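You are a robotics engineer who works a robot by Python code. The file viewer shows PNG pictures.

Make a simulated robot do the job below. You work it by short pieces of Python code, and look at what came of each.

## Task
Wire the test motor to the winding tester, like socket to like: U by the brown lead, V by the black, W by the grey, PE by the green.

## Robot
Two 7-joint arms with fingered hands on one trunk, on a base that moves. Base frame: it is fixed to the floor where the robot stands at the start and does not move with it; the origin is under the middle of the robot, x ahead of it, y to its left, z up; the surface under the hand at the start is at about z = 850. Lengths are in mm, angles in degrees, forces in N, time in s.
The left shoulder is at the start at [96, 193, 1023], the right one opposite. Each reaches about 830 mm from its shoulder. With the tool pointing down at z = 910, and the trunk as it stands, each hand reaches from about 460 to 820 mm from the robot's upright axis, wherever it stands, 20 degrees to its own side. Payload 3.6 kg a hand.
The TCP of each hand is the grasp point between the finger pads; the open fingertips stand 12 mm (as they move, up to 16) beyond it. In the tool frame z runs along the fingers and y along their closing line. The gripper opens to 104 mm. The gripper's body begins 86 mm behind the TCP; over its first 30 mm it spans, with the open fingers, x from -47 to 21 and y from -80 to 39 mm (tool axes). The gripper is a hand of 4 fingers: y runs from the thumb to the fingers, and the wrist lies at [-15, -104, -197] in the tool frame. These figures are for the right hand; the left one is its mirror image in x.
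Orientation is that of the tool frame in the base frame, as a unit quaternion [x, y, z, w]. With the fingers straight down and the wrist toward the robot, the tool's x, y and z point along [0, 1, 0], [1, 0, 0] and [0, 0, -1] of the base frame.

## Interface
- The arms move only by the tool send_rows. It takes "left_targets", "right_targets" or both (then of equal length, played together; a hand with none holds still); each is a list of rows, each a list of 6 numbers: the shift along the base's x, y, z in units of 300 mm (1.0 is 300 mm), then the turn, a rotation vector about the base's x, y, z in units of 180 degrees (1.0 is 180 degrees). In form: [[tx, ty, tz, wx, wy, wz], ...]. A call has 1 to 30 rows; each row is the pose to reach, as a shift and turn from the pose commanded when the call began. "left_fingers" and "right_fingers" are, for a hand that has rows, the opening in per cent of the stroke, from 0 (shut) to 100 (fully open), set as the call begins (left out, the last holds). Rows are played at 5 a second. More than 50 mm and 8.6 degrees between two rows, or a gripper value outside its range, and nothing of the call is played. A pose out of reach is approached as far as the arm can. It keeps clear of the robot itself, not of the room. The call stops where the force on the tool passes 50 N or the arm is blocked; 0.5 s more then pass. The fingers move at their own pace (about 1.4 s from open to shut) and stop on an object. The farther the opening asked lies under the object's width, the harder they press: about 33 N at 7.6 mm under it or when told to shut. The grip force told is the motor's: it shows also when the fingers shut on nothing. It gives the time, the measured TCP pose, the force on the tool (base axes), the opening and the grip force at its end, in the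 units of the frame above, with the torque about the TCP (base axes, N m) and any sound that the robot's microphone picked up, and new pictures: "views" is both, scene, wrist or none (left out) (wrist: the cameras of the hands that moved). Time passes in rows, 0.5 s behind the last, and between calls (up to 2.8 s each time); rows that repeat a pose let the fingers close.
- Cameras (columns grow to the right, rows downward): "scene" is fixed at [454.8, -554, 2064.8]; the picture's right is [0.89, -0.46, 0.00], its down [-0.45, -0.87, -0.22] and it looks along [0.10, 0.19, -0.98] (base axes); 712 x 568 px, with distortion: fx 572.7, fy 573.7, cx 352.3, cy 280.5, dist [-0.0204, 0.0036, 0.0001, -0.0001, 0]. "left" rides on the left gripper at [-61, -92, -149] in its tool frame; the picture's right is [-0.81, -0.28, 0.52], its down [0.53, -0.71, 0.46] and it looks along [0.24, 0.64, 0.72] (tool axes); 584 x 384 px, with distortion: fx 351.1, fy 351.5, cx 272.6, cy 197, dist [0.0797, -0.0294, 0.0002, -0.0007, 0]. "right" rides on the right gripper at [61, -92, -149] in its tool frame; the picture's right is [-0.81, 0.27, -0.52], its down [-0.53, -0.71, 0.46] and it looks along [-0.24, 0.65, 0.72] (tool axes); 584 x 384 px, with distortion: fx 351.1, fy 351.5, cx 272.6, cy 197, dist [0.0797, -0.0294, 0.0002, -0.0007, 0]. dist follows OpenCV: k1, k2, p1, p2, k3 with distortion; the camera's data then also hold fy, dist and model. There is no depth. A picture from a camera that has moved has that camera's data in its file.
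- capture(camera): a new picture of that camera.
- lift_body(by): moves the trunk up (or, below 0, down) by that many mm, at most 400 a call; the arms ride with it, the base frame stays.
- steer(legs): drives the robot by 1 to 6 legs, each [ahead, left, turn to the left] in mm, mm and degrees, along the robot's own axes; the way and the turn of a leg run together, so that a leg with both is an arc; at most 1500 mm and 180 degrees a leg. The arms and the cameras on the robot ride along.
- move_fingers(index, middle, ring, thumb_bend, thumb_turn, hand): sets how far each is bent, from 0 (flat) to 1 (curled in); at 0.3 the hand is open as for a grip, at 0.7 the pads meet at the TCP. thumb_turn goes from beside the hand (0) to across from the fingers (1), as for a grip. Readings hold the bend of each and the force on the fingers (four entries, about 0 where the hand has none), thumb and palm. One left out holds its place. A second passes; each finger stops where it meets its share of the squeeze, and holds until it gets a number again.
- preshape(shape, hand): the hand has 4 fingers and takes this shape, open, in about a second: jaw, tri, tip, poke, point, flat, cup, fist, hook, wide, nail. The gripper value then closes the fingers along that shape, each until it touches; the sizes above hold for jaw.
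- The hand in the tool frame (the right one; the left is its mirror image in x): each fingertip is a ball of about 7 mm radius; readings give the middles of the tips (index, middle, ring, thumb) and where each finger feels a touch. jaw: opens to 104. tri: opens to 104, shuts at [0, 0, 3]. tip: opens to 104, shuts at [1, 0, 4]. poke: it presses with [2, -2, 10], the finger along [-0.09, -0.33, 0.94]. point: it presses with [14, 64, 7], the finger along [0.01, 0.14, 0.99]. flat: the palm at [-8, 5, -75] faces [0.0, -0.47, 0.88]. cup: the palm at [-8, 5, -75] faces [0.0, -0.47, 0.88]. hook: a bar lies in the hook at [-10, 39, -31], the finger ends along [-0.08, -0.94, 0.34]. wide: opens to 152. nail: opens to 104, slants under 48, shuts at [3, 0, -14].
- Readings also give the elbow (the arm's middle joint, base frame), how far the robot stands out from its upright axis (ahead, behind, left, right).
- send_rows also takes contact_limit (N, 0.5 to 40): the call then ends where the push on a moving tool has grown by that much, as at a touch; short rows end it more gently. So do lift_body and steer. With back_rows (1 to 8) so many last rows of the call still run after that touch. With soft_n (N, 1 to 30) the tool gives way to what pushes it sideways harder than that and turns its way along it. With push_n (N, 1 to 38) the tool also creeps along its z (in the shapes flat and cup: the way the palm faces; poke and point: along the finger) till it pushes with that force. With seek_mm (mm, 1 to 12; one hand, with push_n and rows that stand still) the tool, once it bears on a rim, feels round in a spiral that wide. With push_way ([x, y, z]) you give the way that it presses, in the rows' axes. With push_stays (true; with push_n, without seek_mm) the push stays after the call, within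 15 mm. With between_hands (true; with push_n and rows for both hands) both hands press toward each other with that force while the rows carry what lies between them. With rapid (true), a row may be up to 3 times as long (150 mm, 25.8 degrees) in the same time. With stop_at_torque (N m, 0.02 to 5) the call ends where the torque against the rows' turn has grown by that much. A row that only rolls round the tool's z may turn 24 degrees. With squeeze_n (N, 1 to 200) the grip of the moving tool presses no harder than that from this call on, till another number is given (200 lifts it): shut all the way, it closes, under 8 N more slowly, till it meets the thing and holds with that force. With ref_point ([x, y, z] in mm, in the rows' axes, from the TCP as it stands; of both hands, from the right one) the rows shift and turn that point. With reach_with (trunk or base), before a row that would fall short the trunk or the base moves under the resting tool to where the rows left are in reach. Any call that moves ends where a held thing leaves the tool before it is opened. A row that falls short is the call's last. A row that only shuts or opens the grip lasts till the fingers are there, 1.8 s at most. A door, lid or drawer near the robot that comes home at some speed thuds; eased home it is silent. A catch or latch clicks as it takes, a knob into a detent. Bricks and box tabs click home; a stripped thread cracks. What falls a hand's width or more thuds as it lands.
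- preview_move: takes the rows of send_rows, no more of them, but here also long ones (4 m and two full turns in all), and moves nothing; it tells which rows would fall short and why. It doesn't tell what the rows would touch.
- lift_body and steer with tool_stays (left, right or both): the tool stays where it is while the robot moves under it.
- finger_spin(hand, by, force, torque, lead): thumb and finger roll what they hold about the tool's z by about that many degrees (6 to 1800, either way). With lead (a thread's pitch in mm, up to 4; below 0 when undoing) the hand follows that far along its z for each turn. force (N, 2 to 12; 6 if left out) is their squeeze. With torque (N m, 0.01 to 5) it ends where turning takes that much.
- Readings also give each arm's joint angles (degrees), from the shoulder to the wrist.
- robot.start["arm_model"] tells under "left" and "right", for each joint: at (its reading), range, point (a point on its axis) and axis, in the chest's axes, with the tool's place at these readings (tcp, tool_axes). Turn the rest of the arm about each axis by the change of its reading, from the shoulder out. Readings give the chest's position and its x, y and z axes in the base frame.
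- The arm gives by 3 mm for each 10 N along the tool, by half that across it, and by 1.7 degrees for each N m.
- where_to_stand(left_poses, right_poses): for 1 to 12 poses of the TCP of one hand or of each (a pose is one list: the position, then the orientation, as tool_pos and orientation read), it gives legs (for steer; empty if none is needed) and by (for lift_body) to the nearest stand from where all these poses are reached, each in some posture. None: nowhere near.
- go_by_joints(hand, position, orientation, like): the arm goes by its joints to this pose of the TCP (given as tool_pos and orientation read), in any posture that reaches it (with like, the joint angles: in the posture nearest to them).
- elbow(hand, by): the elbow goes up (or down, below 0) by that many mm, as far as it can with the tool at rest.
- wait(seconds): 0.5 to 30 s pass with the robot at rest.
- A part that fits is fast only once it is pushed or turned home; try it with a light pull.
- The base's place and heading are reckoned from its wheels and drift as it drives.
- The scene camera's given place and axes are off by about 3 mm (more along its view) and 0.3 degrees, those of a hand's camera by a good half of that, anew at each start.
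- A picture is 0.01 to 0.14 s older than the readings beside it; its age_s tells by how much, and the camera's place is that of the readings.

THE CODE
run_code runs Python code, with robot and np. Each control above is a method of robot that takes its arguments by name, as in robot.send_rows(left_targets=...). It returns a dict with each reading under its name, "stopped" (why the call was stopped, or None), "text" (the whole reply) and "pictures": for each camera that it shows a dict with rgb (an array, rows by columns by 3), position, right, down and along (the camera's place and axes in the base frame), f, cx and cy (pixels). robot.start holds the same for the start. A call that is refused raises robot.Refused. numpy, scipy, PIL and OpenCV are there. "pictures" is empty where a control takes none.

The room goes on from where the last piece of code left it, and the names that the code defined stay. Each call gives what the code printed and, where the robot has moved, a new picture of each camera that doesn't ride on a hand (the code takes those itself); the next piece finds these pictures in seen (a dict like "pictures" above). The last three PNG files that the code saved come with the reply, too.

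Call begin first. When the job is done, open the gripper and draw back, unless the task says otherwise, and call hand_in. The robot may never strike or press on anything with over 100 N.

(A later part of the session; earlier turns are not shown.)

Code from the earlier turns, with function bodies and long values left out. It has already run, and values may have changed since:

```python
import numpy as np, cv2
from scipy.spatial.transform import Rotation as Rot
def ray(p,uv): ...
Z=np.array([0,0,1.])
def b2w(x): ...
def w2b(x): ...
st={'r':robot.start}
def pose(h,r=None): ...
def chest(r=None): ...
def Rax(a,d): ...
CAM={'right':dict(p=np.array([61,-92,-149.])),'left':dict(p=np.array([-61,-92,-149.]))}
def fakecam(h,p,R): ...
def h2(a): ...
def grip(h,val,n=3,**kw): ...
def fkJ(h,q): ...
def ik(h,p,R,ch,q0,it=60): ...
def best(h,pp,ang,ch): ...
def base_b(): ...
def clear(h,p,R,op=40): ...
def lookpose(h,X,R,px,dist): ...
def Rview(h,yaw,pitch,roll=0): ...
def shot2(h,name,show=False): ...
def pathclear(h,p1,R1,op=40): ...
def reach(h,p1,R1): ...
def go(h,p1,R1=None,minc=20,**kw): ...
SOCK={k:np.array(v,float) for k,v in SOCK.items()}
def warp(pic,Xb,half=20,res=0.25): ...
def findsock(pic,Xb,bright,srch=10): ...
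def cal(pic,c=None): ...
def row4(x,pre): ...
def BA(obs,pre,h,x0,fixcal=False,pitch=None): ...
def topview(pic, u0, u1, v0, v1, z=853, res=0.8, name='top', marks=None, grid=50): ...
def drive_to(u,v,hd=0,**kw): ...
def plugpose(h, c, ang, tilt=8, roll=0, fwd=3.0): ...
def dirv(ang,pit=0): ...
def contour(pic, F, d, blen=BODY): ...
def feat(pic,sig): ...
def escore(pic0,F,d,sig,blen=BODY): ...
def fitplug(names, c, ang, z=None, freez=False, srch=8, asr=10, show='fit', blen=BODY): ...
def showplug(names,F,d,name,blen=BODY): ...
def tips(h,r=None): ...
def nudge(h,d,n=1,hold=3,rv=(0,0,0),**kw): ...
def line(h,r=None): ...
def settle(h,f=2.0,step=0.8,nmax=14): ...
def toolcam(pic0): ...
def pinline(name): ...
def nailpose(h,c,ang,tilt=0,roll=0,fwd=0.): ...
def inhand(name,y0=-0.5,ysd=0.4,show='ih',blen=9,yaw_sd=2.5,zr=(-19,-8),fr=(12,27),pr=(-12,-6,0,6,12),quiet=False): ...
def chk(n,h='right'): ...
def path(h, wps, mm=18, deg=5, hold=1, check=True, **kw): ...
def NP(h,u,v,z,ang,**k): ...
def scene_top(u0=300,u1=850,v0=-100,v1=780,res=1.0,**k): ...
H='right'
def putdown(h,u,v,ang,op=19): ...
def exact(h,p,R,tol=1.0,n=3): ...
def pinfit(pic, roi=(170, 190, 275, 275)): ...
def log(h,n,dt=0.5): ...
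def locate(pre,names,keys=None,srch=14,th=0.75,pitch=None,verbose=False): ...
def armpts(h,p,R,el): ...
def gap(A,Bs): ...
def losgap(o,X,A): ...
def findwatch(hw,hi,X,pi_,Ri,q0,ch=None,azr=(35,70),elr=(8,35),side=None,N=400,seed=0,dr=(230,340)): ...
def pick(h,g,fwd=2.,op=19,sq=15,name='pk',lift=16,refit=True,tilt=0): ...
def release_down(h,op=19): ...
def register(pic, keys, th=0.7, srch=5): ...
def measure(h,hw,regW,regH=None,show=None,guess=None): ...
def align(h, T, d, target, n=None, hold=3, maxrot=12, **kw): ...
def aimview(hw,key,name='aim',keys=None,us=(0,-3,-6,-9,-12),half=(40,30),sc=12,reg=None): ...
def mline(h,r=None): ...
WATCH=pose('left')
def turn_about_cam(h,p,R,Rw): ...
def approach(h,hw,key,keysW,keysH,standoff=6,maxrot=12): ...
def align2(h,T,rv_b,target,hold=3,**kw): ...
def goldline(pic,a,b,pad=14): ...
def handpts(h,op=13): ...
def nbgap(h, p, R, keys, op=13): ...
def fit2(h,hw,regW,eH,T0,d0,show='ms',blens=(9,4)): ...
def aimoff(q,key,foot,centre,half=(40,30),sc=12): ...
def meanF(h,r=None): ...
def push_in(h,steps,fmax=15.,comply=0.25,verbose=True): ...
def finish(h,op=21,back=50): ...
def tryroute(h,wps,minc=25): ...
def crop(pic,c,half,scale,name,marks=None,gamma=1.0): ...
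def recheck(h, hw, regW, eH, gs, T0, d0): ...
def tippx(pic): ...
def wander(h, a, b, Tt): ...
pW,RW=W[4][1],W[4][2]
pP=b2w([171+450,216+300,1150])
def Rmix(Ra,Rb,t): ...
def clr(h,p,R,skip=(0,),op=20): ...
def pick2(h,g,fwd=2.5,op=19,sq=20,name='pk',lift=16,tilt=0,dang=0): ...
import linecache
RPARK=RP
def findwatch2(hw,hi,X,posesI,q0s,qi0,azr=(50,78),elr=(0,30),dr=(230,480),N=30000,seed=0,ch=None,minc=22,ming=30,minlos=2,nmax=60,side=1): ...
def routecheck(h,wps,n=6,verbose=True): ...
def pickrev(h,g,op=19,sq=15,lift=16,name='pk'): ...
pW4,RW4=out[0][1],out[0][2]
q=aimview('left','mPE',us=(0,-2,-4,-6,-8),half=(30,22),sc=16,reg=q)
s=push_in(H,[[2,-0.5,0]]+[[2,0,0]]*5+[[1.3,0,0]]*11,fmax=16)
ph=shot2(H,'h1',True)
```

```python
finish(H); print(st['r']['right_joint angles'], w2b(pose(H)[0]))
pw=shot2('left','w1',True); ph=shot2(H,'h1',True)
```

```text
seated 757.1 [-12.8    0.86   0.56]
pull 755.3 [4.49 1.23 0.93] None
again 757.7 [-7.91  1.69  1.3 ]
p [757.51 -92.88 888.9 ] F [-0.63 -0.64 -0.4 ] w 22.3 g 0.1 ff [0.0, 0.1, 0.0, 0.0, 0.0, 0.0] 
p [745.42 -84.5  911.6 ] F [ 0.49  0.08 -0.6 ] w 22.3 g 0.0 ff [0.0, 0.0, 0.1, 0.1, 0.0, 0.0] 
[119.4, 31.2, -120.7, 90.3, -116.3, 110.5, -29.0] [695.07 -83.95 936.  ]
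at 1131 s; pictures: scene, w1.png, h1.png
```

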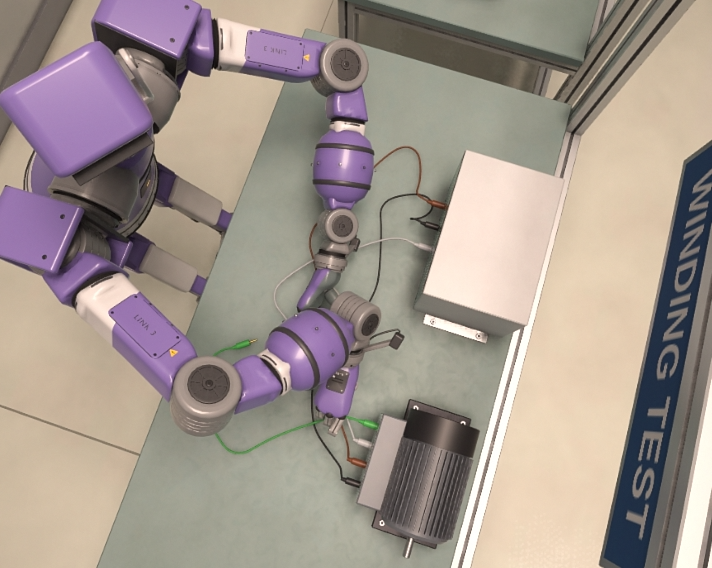

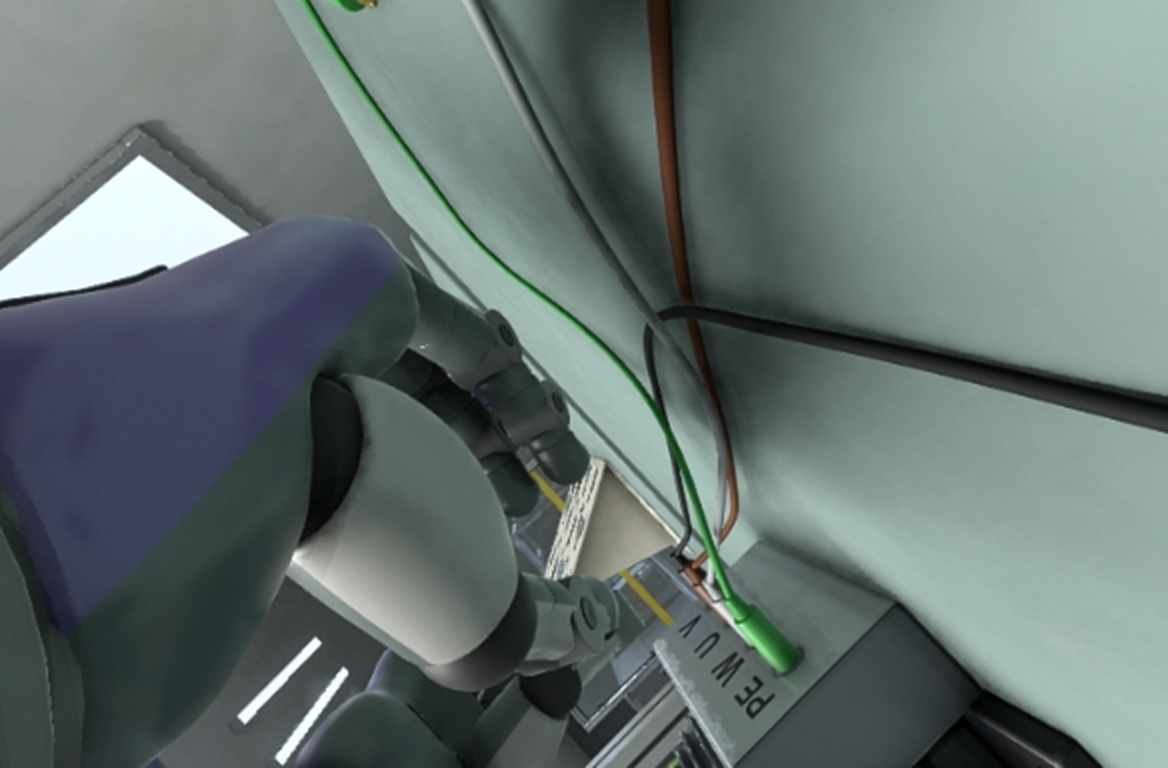

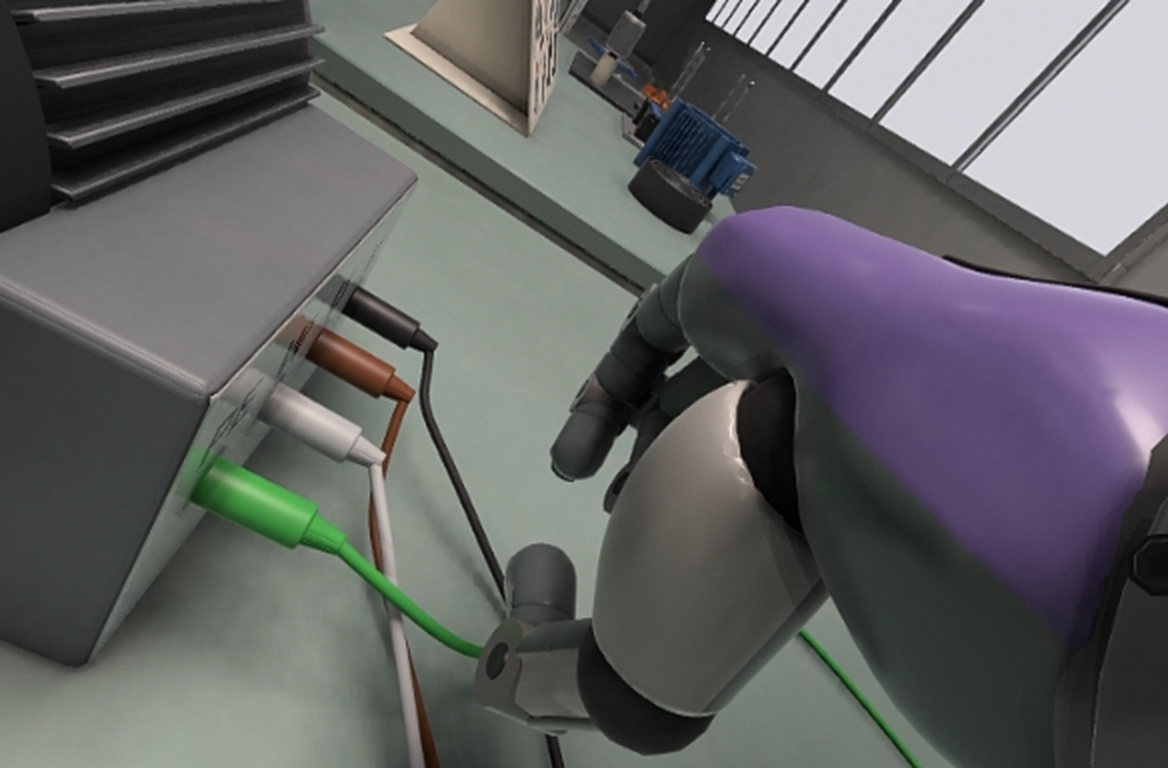

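```python
rt=[(b2w([648,125,935]),RW4),(b2w([670,200,1000]),RW4),(b2w([700,310,1110]),Rmix(Rmix(RW,RPARK,0.7),RW4,0.5)),(b2w([680,450,1160]),Rmix(RW,RPARK,0.7)),(pP,RPARK)]
routecheck('left',rt); ok=tryroute('left',rt); print(ok, st['r']['left_joint angles'])
r=path(H,[NP(H,640,-130,965,0,roll=0),NP(H,590,-160,1000,0,roll=15)],hold=2); print(st['r']['right_joint angles'], st['r']['stands out'])
scene_top(250,850,-480,560)
```

```text
[648. 125. 935.] gap,clear,margin,-err [81. 46. 42. -0.] [  94.   37. -102.  102.  -13.   13.  -24.]
[ 670.  200. 1000.] gap,clear,margin,-err [92. 62. 38. -0.] [ 98.  50. -94. 106. -28.  25.  -6.]
[ 700.  310. 1110.] gap,clear,margin,-err [92. 78. 15. -0.] [ 121.   66. -102.  129.   17.  -18.   23.]
[ 680.  450. 1160.] gap,clear,margin,-err [161. 118.  12.  -0.] [115.  71. -67. 123.  69. -69.  37.]
[ 621.  516. 1150.] gap,clear,margin,-err [321. 162.  20.  -0.] [122.  75. -69. 123.  76. -92.  55.]
!! move left stopped None err [ 2.64 -0.88  1.4 ] 0.2
!! move left stopped None err [-3.3   0.15 -0.2 ] 0.3
True [122.9, 75.5, -70.5, 124.0, 75.7, -91.7, 55.4]
[132.4, 75.0, -111.3, 116.6, -104.6, 98.5, -49.9] [509.0, 260.0, 557.0, 557.0]
at 1143 s; pictures: scene, top.png
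```

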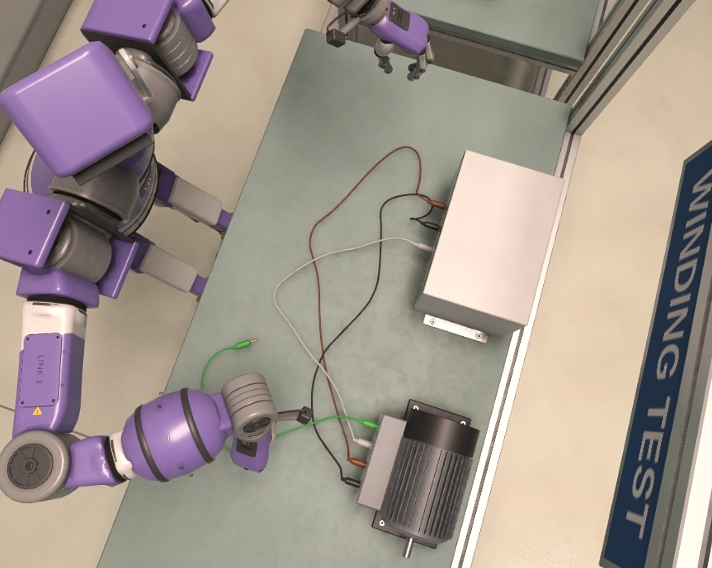

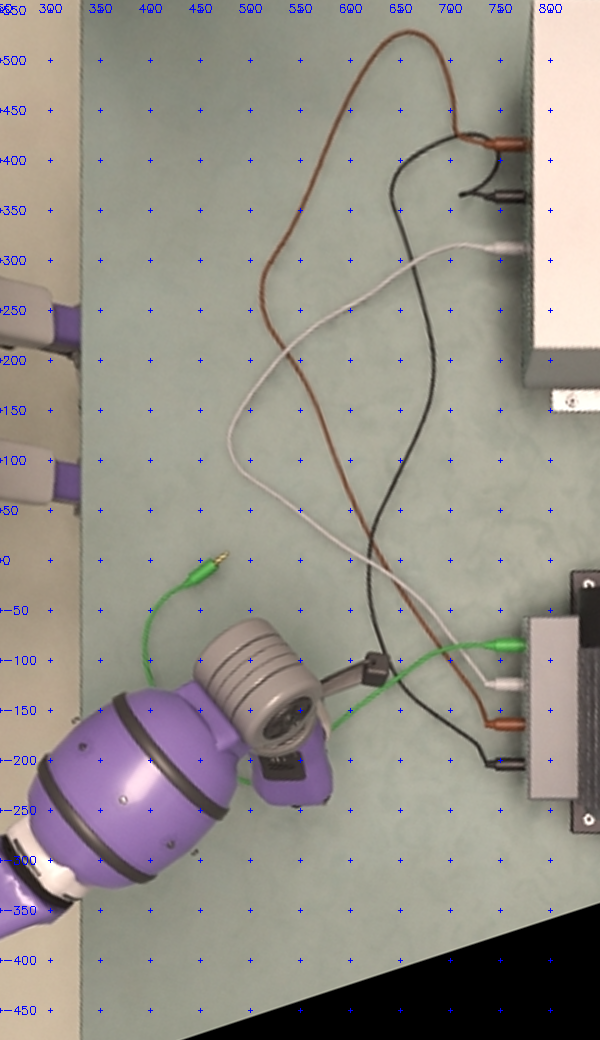

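```python
r=drive_to(112,560); print(r['text'][:300]); print(w2b(pose(H)[0]),w2b(pose('left')[0]),w2b(chest()[0]))
print(WATCH if not isinstance(WATCH,dict) else WATCH.keys())
q0=st['r']['right_joint angles']
for (u,v,z,a,ro) in [(480,80,950,20,0),(432,-28,900,37,0),(455,-12,857,37,0),(455,-12,857,30,0),(560,150,920,10,0),(690,247,903,0,25),(756,247,903,0,25)]:
    p,R=NP(H,u,v,z,a,roll=ro); qq,e,mg,el=ik(H,p,R,chest(),q0); q0=qq
    print('T ',(u,v,z,a),qq.round(),round(e,1),round(mg),w2b(el).round())
```

```text
base [107.61 560.64   0.2 ] None
clock: 1146.3
left_tool_pos: [1005.5, 205.1, 1150.3]
left_orientation: [0.889, 0.458, 0.003, 0.0]
left_ft_force: [0.1, -0.2, -0.2]
left_ft_torque: [-0.04, 0.03, 0.01]
left_width: 26.3
left_gripper_force: 0.1
left_shape: tri
left_bend: [0.6, 0.6, 0.95, 0.6, 1.0]
left_finger forces: [0.0, 0.0, 0.0, 0.
[525.73 189.43 988.1 ] [ 558.48  860.93 1150.3 ] [ 149.25  561.92 1217.9 ]
(array([ 879.9, -113.6,  925. ]), array([[ 0.47,  0.78, -0.42],
       [ 0.63, -0.62, -0.46],
       [-0.62, -0.05, -0.78]]))
T  (480, 80, 950, 20) [  96.   94.  -88.  124. -134.   85.  -73.] 0.0 20 [ 174.   56. 1209.]
T  (432, -28, 900, 37) [  80.  107.  -90.  109. -138.   43.  -93.] 0.0 26 [ 116.   62. 1246.]
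T  (455, -12, 857, 37) [  73.   99.  -88.  106. -145.   44.  -83.] 0.0 19 [ 154.   57. 1224.]
T  (455, -12, 857, 30) [  67.   98.  -82.  106. -144.   49.  -77.] 0.0 20 [ 162.   56. 1223.]
T  (560, 150, 920, 10) [ 105.   70.  -99.  110. -130.   96.  -55.] 0.0 19 [ 300.   86. 1185.]
T  (690, 247, 903, 0) [ 108.   45.  -98.   70. -101.   82.  -62.] 0.0 33 [ 407.  169. 1181.]
T  (756, 247, 903, 0) [107.  28. -97.  36. -98.  81. -79.] 0.0 34 [ 455.  250. 1169.]
at 1146 s; pictures: scene
```

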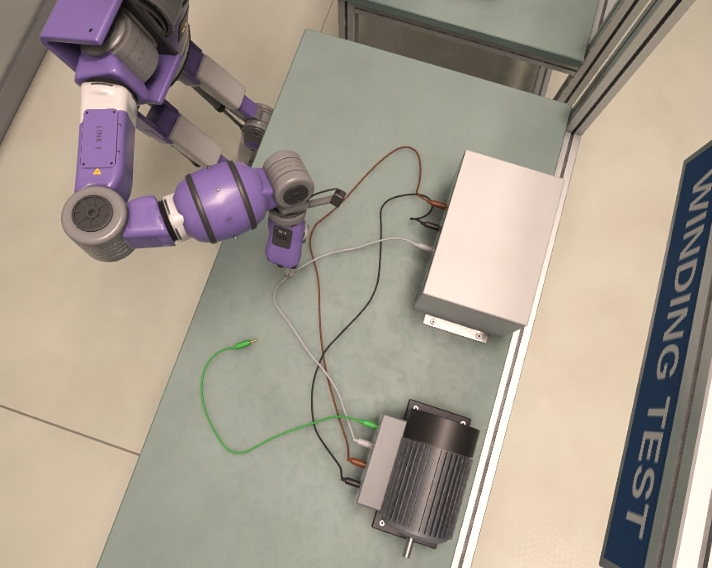

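```python
def findview(h,X,az,el,D,q0,Rref,N=400,seed=0):
    rng=np.random.default_rng(seed); fc=fakecam(h,np.zeros(3),np.eye(3)); out=[]
    w=b2w([np.cos(np.radians(az))*np.cos(np.radians(el)),-np.sin(np.radians(az))*np.cos(np.radians(el)),-np.sin(np.radians(el))])
    for i in range(N):
        px=np.array([rng.uniform(340,490),rng.uniform(70,320)])
        if h=='right': px[0]=545-px[0]
        R=Rot.align_vectors([w,-Z],[ray(fc,px),[0,0,1.]],weights=[1e6,1])[0].as_matrix(); R=Rax(w,rng.uniform(-100,100))@R
        p=X-w*D-R@CAM[h]['p']; c=clear(h,p,R)[0]
        zmin=min(w2b(p+R@a)[2]-b for a,b in handpts(h))
        if c<40 or zmin<925: continue
        qq,e,mg,elw=ik(h,p,R,chest(),q0,it=30)
        if e>1 or mg<12: continue
        out.append((np.degrees(np.linalg.norm(Rot.from_matrix(R@Rref.T).as_rotvec())),p,R,qq,c))
    out.sort(key=lambda a:a[0]); print(az,el,D,len(out),[(round(o[0]),w2b(o[1]).round(),o[3].round(),o[4]) for o in out[:1]]); return out
X=b2w(SOCK['tPE']); R0=pose(H)[1]; q0=st['r']['right_joint angles']
va=findview(H,X,35,38,270,q0,R0); vb=findview(H,X,-25,38,260,q0,R0); vc=findview(H,X,5,35,250,q0,R0)
```

```text
35 38 270 67 [(35, array([613., 246., 930.]), array([ 119.,   56., -116.,  117., -138.,   94.,  -46.]), np.float64(81.4))]
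-25 38 260 31 [(67, array([712., 161., 925.]), array([  70.,   74.,  -67.,   86., -140.,   10.,  -72.]), np.float64(52.0))]
5 35 250 2 [(162, array([726., 304., 954.]), array([ 108.,   56.,  -97.,  101., -124.,   46.,  121.]), np.float64(50.5))]
at 1146 s; pictures: none, as the robot has not moved
```

```python
go(H,va[0][1],va[0][2]); nudge(H,[0,0,0],hold=1); shot2(H,'ta',True)
go(H,(va[0][1]+vb[0][1])/2+[0,0,30],Rmix(va[0][2],vb[0][2],0.5))
go(H,vb[0][1],vb[0][2]); nudge(H,[0,0,0],hold=1); shot2(H,'tb',True); print(st['r']['right_joint angles'])
old={k:v.copy() for k,v in SOCK.items()}
x=locate('t',['ta','tb'],keys=['tPE'],verbose=True); print(SOCK['tPE'],old['tPE'])
```

```text
[87.3, 74.9, -89.3, 86.9, -165.0, 7.9, -41.5]
ta tPE [772.92 244.78 901.98] 0.96 [9.04 2.39 0.61]
tb tPE [772.92 243.91 900.58] 0.97 [9.14 2.38 0.6 ]
row [773.64 318.61 900.59  -0.  ] sd [1.91 0.76 1.32 1.  ] cost 0.5 n 4
[773.64 244.06 900.59] [772.92 247.01 903.14]
at 1153 s; pictures: scene, ta.png, tb.png
```

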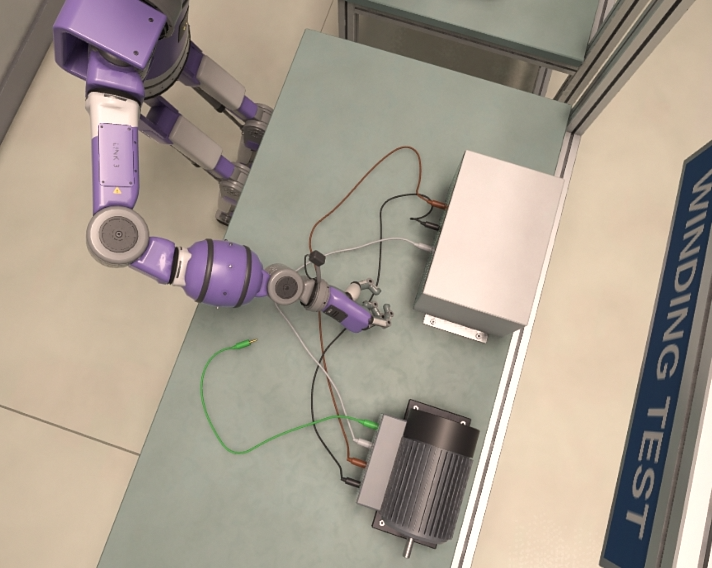

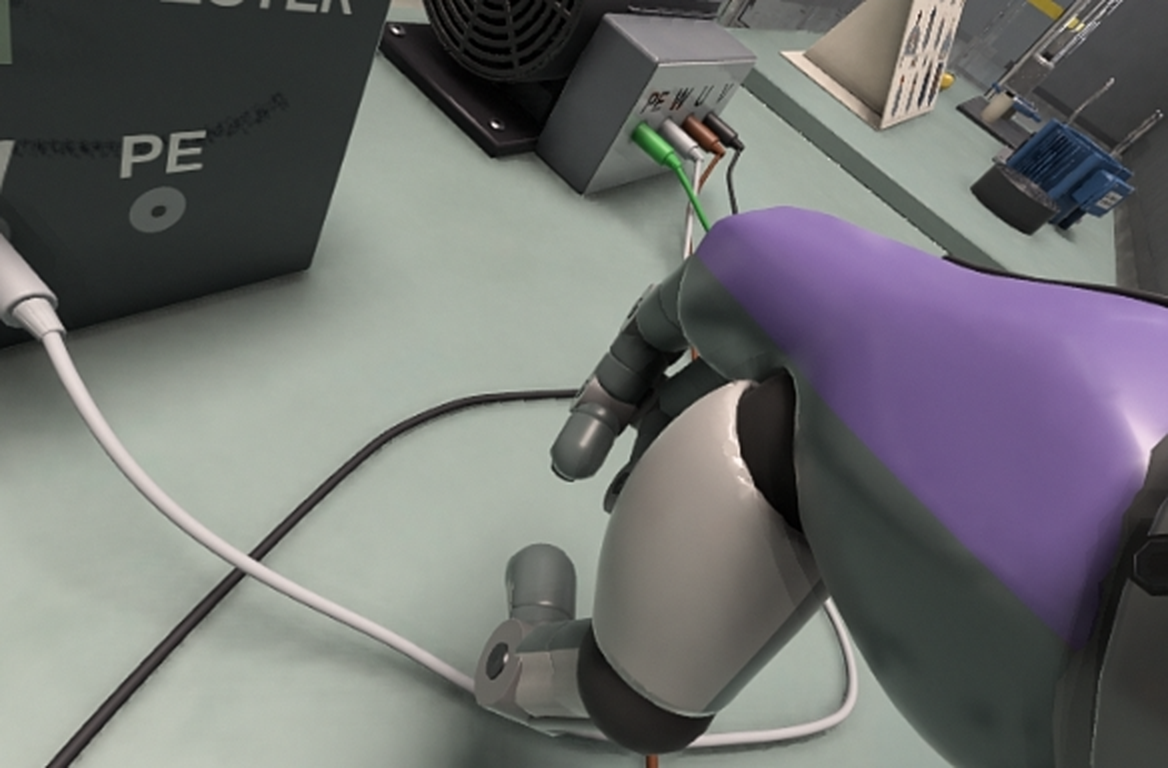

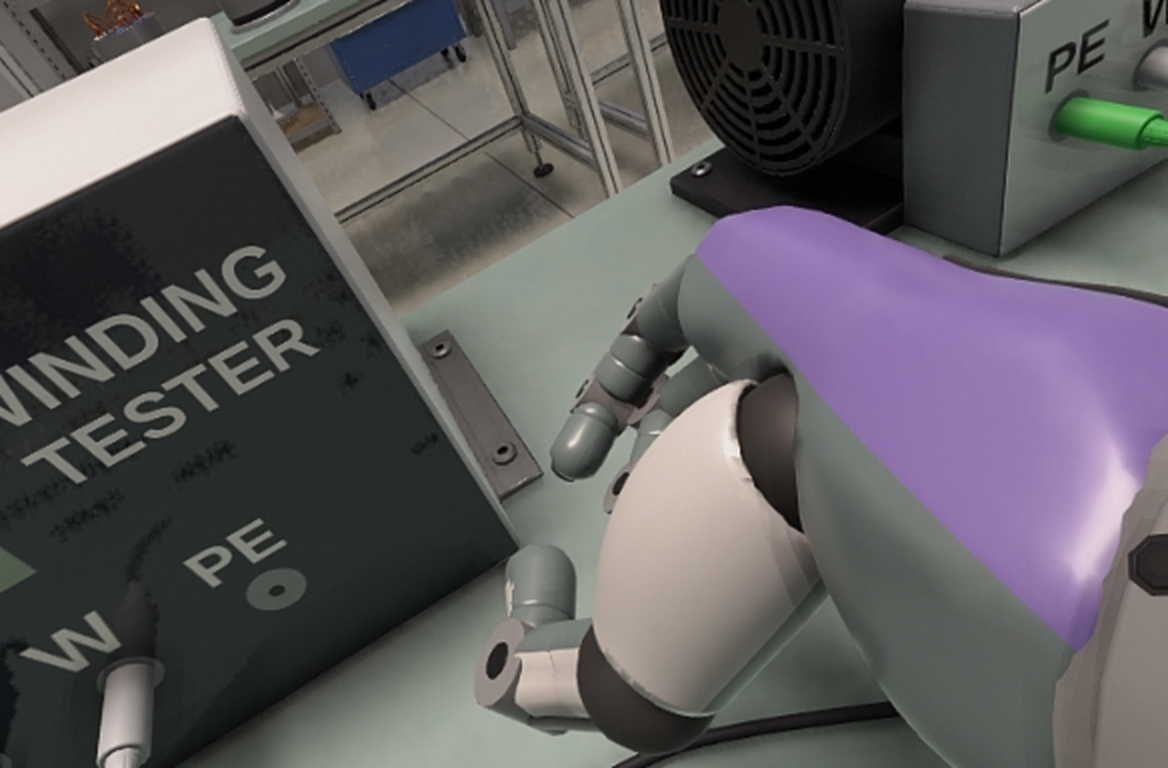

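```python
for k in ('tU','tV','tW','tPE'): SOCK[k]=SOCK[k]+[-0.6,0.2,1.0]
go(H,(va[0][1]+vb[0][1])/2+[0,0,30],Rmix(va[0][2],vb[0][2],0.5)); print(st['r']['right_joint angles'])
r=grip(H,19,2)
r=path(H,[NP(H,560,140,970,10),NP(H,470,20,940,30),NP(H,433,-30,900,36)],hold=3); line(H); print(st['r']['right_joint angles'])
shot2(H,'n7',True); g1=fitplug(['n7'],(457,-13),36,asr=10,srch=10,show='fit1')
```

```text
[97.9, 76.0, -88.8, 113.7, -148.1, 59.7, -59.0]
p [431.61 -30.03 887.8 ] F [ 0.51 -1.48  0.3 ] w 20.9 g 0.0 ff [0.0, 0.0, 0.1, 0.1, 0.1, 0.0] 
[93.2, 107.6, -98.3, 110.0, -137.5, 47.6, -96.4]
plug [456.53 -11.58 857.    36.79] score 5.06
at 1161 s; pictures: scene, n7.png, fit1.png
```

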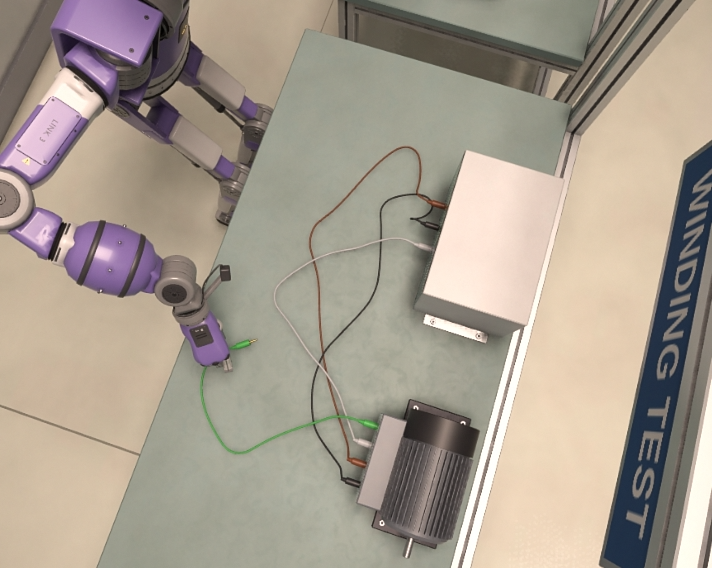

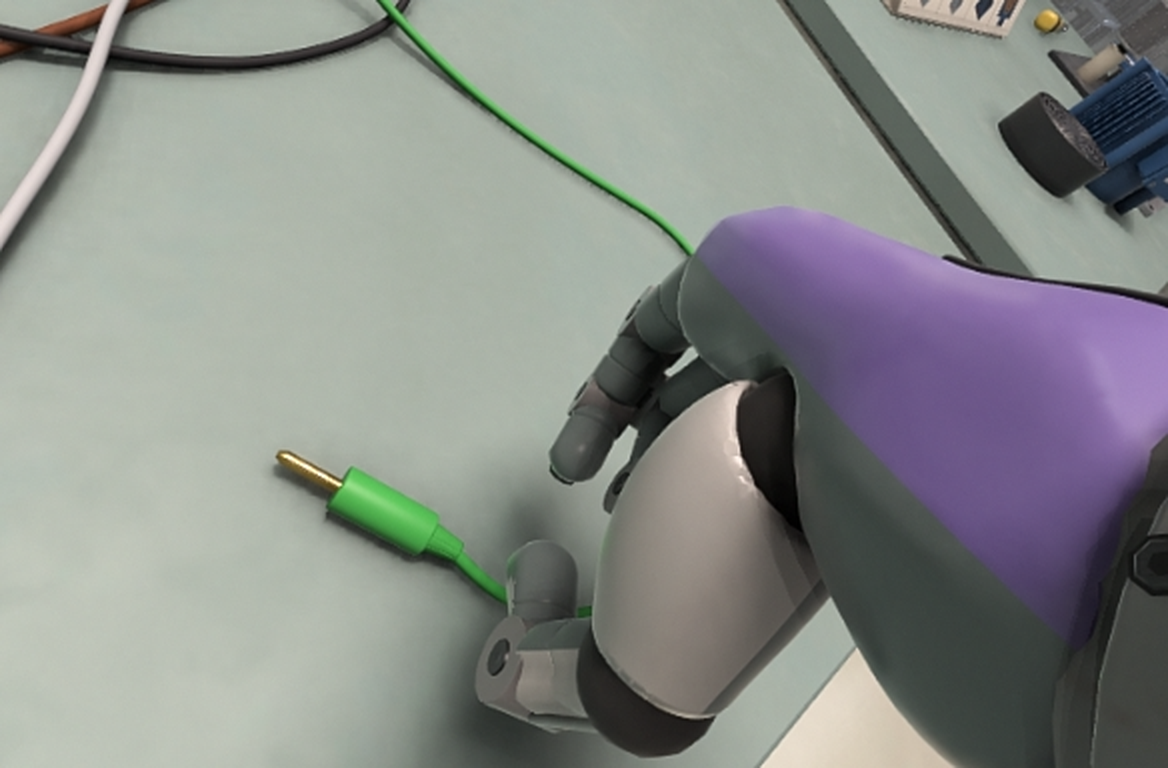

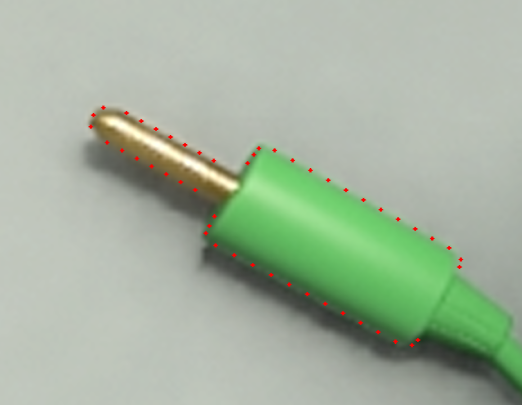

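```python
gg=pick2(H,g1,fwd=3.2)
if gg is not None:
    r=path(H,[NP(H,470,20,905,33),NP(H,560,160,930,15),NP(H,630,265,930,0,roll=12),NP(H,680,244.2,906,0,tilt=3,roll=25)],mm=15,hold=2); line(H); print(st['r']['right_joint angles'])
    shot2(H,'c0',True)
PI=[NP(H,u,244.2,901.6,0,tilt=3,roll=25) for u in (735,755,700)]
for p,R in PI:
    qq,e,mg,el=ik(H,p,R,chest(),st['r']['right_joint angles']); print(qq.round(),e.round(1),round(mg),clr(H,p,R),nbgap(H,p,R,['tW'],op=6))
scene_top(250,850,-300,560)
```

```text
plug [457.41 -13.31 857.    36.72] score 4.56
p [452.92 -16.48 843.2 ] F [0.63 0.22 3.  ] w 19.7 g 0.0 ff [3.0, 0.1, 0.0, 0.0, 0.1, 0.1] 
   tipz [856.64 857.29] [[5.8, 15.1, -7.6], None, None, None] off [ 0.11 -0.14  0.8 ]
p [453.21 -16.62 857.2 ] F [ 0.07 -0.35  0.3 ] w 8.6 g 4.7 ff [3.8, 0.1, 0.0, 0.0, 3.9, 0.0] 
p [453.06 -16.48 857.2 ] F [ 0.92  0.08 -0.3 ] w 6.7 g 20.0 ff [16.9, 0.0, 0.0, 0.0, 16.6, 0.0] 
    [[3.3, 6.5, -13.7], None, None, [3.5, -7.1, -14.6]]
p [678.44 249.39 894.5 ] F [-0.43  0.99  0.  ] w 5.9 g 20.4 ff [18.3, 0.0, 0.0, 0.0, 17.6, 0.0] 
[97.7, 49.3, -79.7, 78.0, -112.1, 88.5, -60.6]
[ 106.   38.  -94.   57. -103.   80.  -69.] 0.0 35 (16.9, (10, 1)) [np.float64(23.7)]
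[ 106.   33.  -92.   46. -103.   80.  -74.] 0.0 35 (-3.1, (10, 1)) [np.float64(21.7)]
[ 107.   46.  -95.   71. -104.   81.  -62.] 0.0 34 (30.8, (19, 1)) [np.float64(33.6)]
at 1184 s; pictures: scene, pk2.png, c0.png, top.png
```

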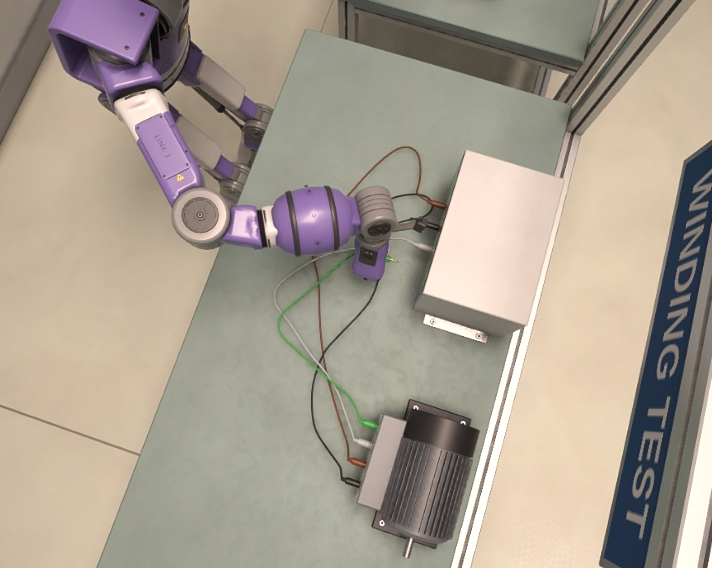

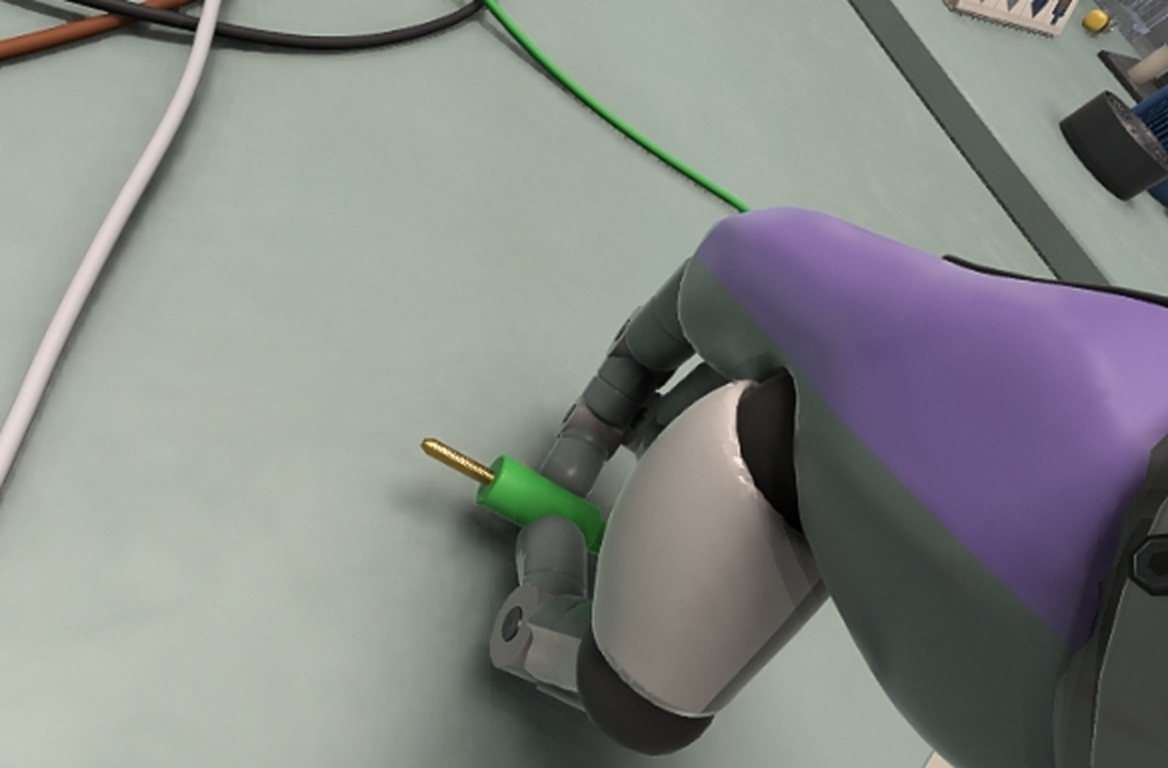

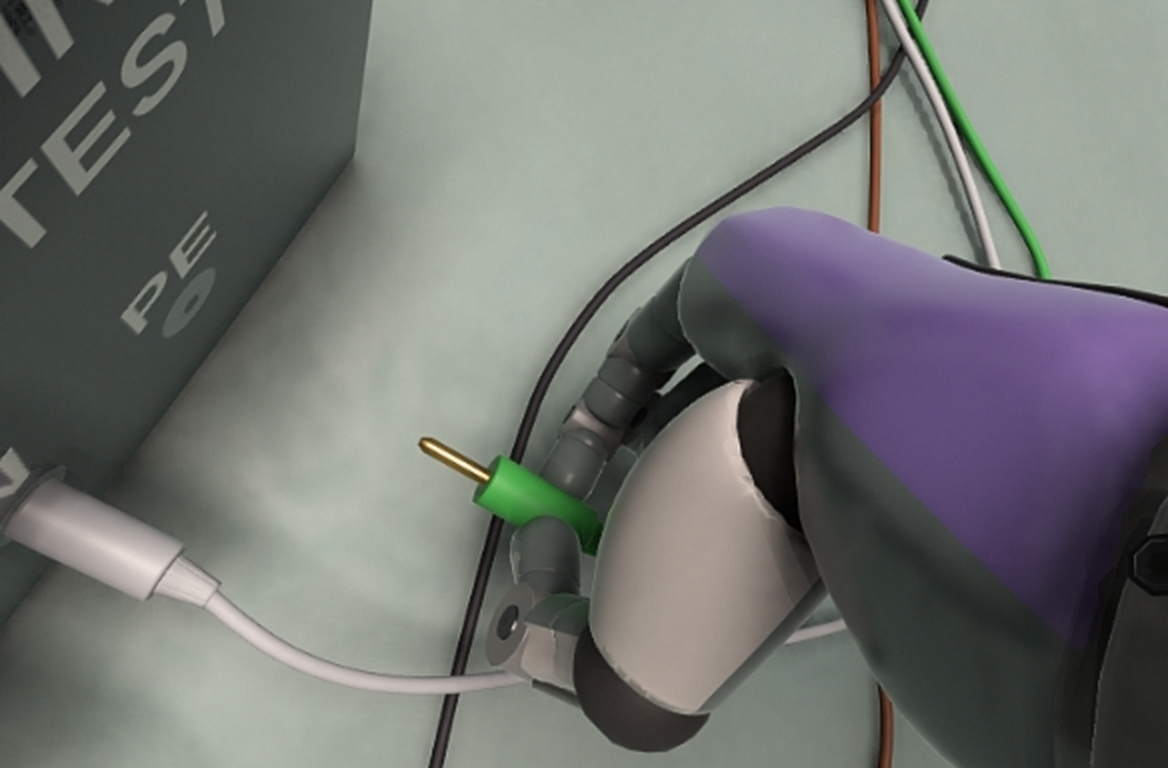

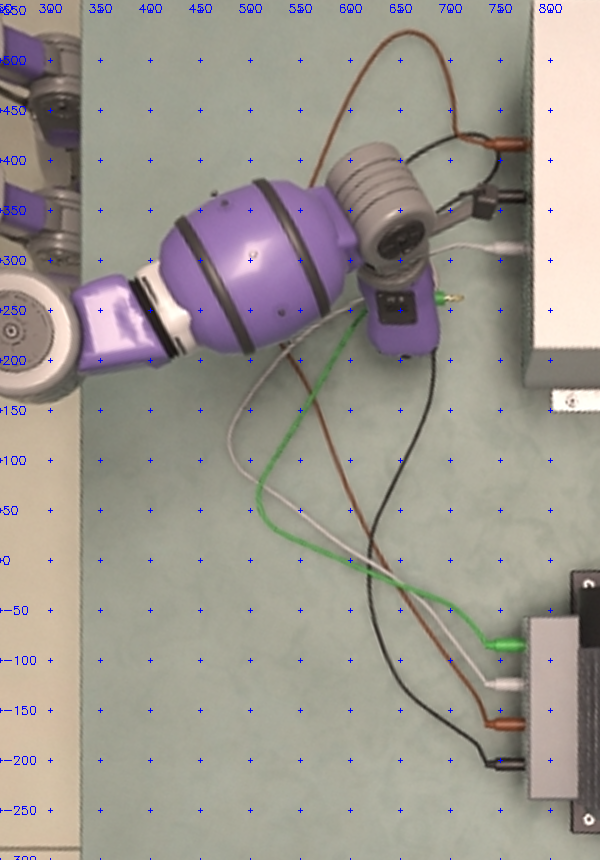

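```python
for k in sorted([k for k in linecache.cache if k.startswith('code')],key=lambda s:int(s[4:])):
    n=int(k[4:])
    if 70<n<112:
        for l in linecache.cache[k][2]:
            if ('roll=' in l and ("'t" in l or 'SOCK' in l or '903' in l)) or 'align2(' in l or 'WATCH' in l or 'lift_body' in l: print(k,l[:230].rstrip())
out=findwatch2('left','right',b2w(SOCK['tPE']),PI,[st['r']['left_joint angles'],[95.4, 8.6, -90.1, 75.1, 30.4, -8.7, 7.2]],st['r']['right_joint angles'],N=60000,dr=(280,380),azr=(58,68),elr=(14,24),seed=3,nmax=50,minc=35,ming=40)
```

```text
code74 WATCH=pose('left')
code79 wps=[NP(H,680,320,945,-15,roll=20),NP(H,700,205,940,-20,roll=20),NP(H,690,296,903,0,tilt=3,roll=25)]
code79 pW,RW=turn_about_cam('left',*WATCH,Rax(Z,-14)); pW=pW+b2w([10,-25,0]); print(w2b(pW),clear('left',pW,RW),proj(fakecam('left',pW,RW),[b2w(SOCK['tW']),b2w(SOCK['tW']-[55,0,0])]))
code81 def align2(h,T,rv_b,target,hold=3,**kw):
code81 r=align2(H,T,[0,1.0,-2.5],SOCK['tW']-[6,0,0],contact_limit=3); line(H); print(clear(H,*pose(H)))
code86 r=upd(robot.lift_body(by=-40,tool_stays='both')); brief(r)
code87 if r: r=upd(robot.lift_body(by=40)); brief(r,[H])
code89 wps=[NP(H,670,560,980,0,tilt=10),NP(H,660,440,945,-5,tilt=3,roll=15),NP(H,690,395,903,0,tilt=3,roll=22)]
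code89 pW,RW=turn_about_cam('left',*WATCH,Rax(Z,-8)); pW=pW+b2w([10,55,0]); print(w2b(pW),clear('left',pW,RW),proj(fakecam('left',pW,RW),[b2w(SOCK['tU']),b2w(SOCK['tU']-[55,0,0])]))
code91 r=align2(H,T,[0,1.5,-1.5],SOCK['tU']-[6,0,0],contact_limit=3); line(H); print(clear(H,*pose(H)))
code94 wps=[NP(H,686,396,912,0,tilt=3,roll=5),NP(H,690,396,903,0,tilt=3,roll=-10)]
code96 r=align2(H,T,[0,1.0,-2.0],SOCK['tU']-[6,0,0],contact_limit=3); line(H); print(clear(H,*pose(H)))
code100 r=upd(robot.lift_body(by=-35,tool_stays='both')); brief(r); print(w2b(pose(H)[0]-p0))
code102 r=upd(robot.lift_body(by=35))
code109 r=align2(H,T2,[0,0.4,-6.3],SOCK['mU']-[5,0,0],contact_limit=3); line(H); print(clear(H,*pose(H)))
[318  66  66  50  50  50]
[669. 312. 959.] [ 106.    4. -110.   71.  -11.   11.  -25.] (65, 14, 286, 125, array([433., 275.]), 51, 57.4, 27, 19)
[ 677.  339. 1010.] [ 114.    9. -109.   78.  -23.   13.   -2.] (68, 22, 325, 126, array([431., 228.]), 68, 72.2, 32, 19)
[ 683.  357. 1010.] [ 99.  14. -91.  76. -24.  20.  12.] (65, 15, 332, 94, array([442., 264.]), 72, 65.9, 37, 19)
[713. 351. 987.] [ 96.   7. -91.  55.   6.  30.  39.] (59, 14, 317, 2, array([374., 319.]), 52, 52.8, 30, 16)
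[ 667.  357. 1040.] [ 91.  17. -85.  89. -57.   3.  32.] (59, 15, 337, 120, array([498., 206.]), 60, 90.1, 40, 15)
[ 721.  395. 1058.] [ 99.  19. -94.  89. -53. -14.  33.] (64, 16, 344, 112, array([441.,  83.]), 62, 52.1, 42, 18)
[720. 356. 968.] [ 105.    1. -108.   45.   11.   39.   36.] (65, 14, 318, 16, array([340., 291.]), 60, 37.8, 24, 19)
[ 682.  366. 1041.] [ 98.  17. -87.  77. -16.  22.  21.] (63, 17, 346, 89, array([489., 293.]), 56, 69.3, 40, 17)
at 1184 s; pictures: none, as the robot has not moved
```

```python
pW5,RW5=out[2][1],out[2][2]
print(np.degrees(np.linalg.norm(Rot.from_matrix(RW5@pose('left')[1].T).as_rotvec())), [w2b(pW5+RW5@a).round() for a,b in handpts('left')[-6:]])
Rl=pose('left')[1]
rt5=[(b2w([640,700,1150]),Rmix(Rl,RW5,0.4)),(b2w([670,540,1090]),Rmix(Rl,RW5,0.8)),(b2w([680,430,1030]),RW5),(pW5,RW5)]
routecheck('left',rt5)
```

```text
154.33327575986664 [array([ 656.,  447., 1031.]), array([ 622.,  431., 1044.]), array([ 623.,  486., 1055.]), array([ 622.,  563., 1072.]), array([636., 546., 987.]), array([ 636.,  560., 1024.])]
[ 640.  700. 1150.] gap,clear,margin,-err [348. 253.  11.  -0.] [107.  63. -69. 132.  43. -57.  30.]
[ 670.  540. 1090.] gap,clear,margin,-err [193. 143.  12.  -0.] [107.  48. -92. 112.  36.  -4. -18.]
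[ 680.  430. 1030.] gap,clear,margin,-err [122.  70.  35.  -0.] [ 110.   26. -105.   86.    9.   21.  -12.]
[ 683.  357. 1010.] gap,clear,margin,-err [70. 66. 37. -0.] [102.  14. -97.  76. -10.  19.   2.]
at 1184 s; pictures: none, as the robot has not moved
```

```python
ok=tryroute('left',rt5); print(ok, st['r']['left_joint angles'], w2b(st['r']['left_ft_force']))
r=path(H,[NP(H,700,244.2,902,0,tilt=3,roll=25)],hold=3,mm=8,contact_limit=3); line(H); print(st['r']['right_joint angles'],st['r'].get('right_touch'))
pw=shot2('left','wW',True)
m=approach(H,'left','tPE',['tPE'],['tPE'])
```

```text
True [105.1, 13.0, -102.3, 74.7, 5.4, 19.2, -9.4] [-0.28 -0.29 -0.3 ]
p [697.89 249.06 890.5 ] F [ 0.14  0.28 -0.6 ] w 6.2 g 20.5 ff [18.8, 0.0, 0.0, 0.0, 17.9, 0.1] 
[97.6, 45.1, -80.1, 70.0, -112.4, 86.8, -64.4] [[1.8, 6.2, -11.8], None, None, [3.2, -6.6, -14.1]]
  no socket found in left
  reg right [('tPE', 0.93)] [-0.67  0.55 -0.19 -0.02 -0.03 -0.01] 0.6
  tip [734.61 247.33 901.69] yaw 3.2 pitch 1.7 in tool [37.33 -2.4  -9.31] [ 1.   -0.04  0.04] sin 0.92 w tip res [-1.09 -2.31]
  off [-38.44   3.07   0.11]
at 1195 s; pictures: scene, wW.png, ms.png
```

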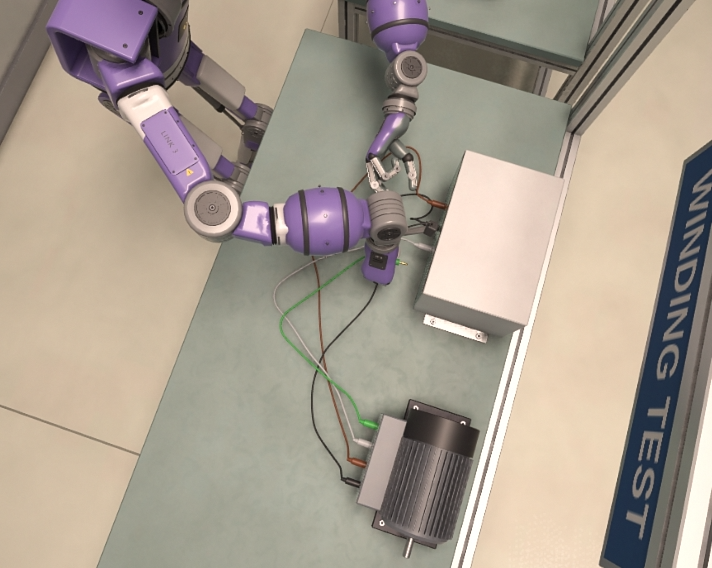

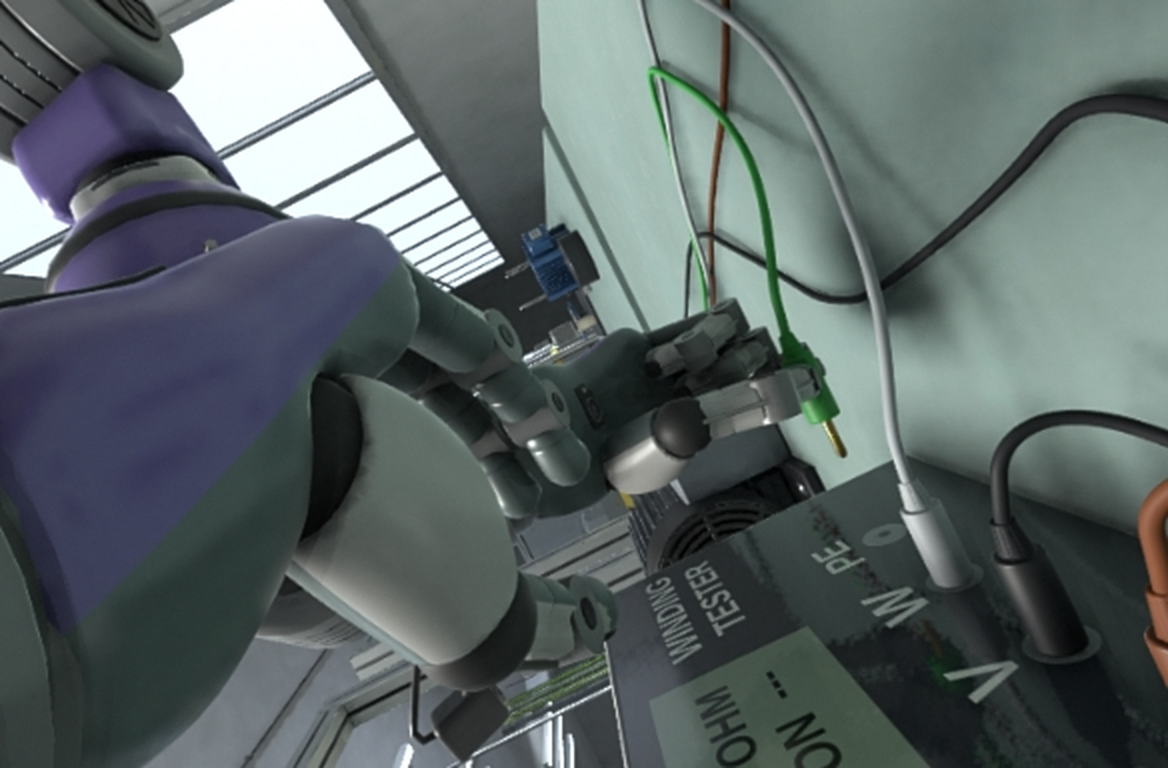

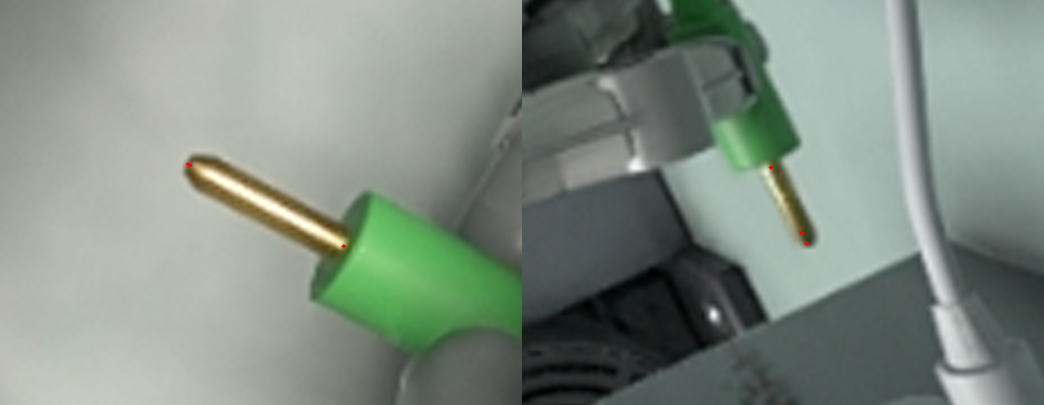

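```python
r=nudge('left',[0,4,22],n=3); 
pw=shot2('left','wW'); f=findsock(cal(pw),SOCK['tPE'],True,8); print(f)
regW,eW=register(pw,['tPE'],th=0.6,srch=8)
eH=m[1]; m2=measure(H,'left',regW,eH,None); T,d,gs=m2
T2,d2=fit2(H,'left',regW,eH,T,d)
q=aimview('left','tPE',us=(0,-4,-8,-16,-24,-32),reg=regW)
```

```text
(array([464.86, 253.06]), array([773.04, 245.42, 900.59]), np.float32(0.5978985), array([8.93, 2.38, 1.2 ]))
  no socket found in left
  tip [734.74 247.47 902.41] yaw 3.2 pitch 2.2 in tool [37.58 -2.76 -9.92] [ 1.   -0.04  0.03] sin 0.89 w tip res [-0.16 -0.35]
   9.379 [735.4  247.39 901.89   2.48  -0.46]
   9.379 [735.4  247.39 901.89   2.5   -0.46]
   9.379 [735.4  247.39 901.89   2.49  -0.47]
   9.379 [735.4  247.39 901.89   2.49  -0.45]
at 1197 s; pictures: scene, ms.png, aim.png
```

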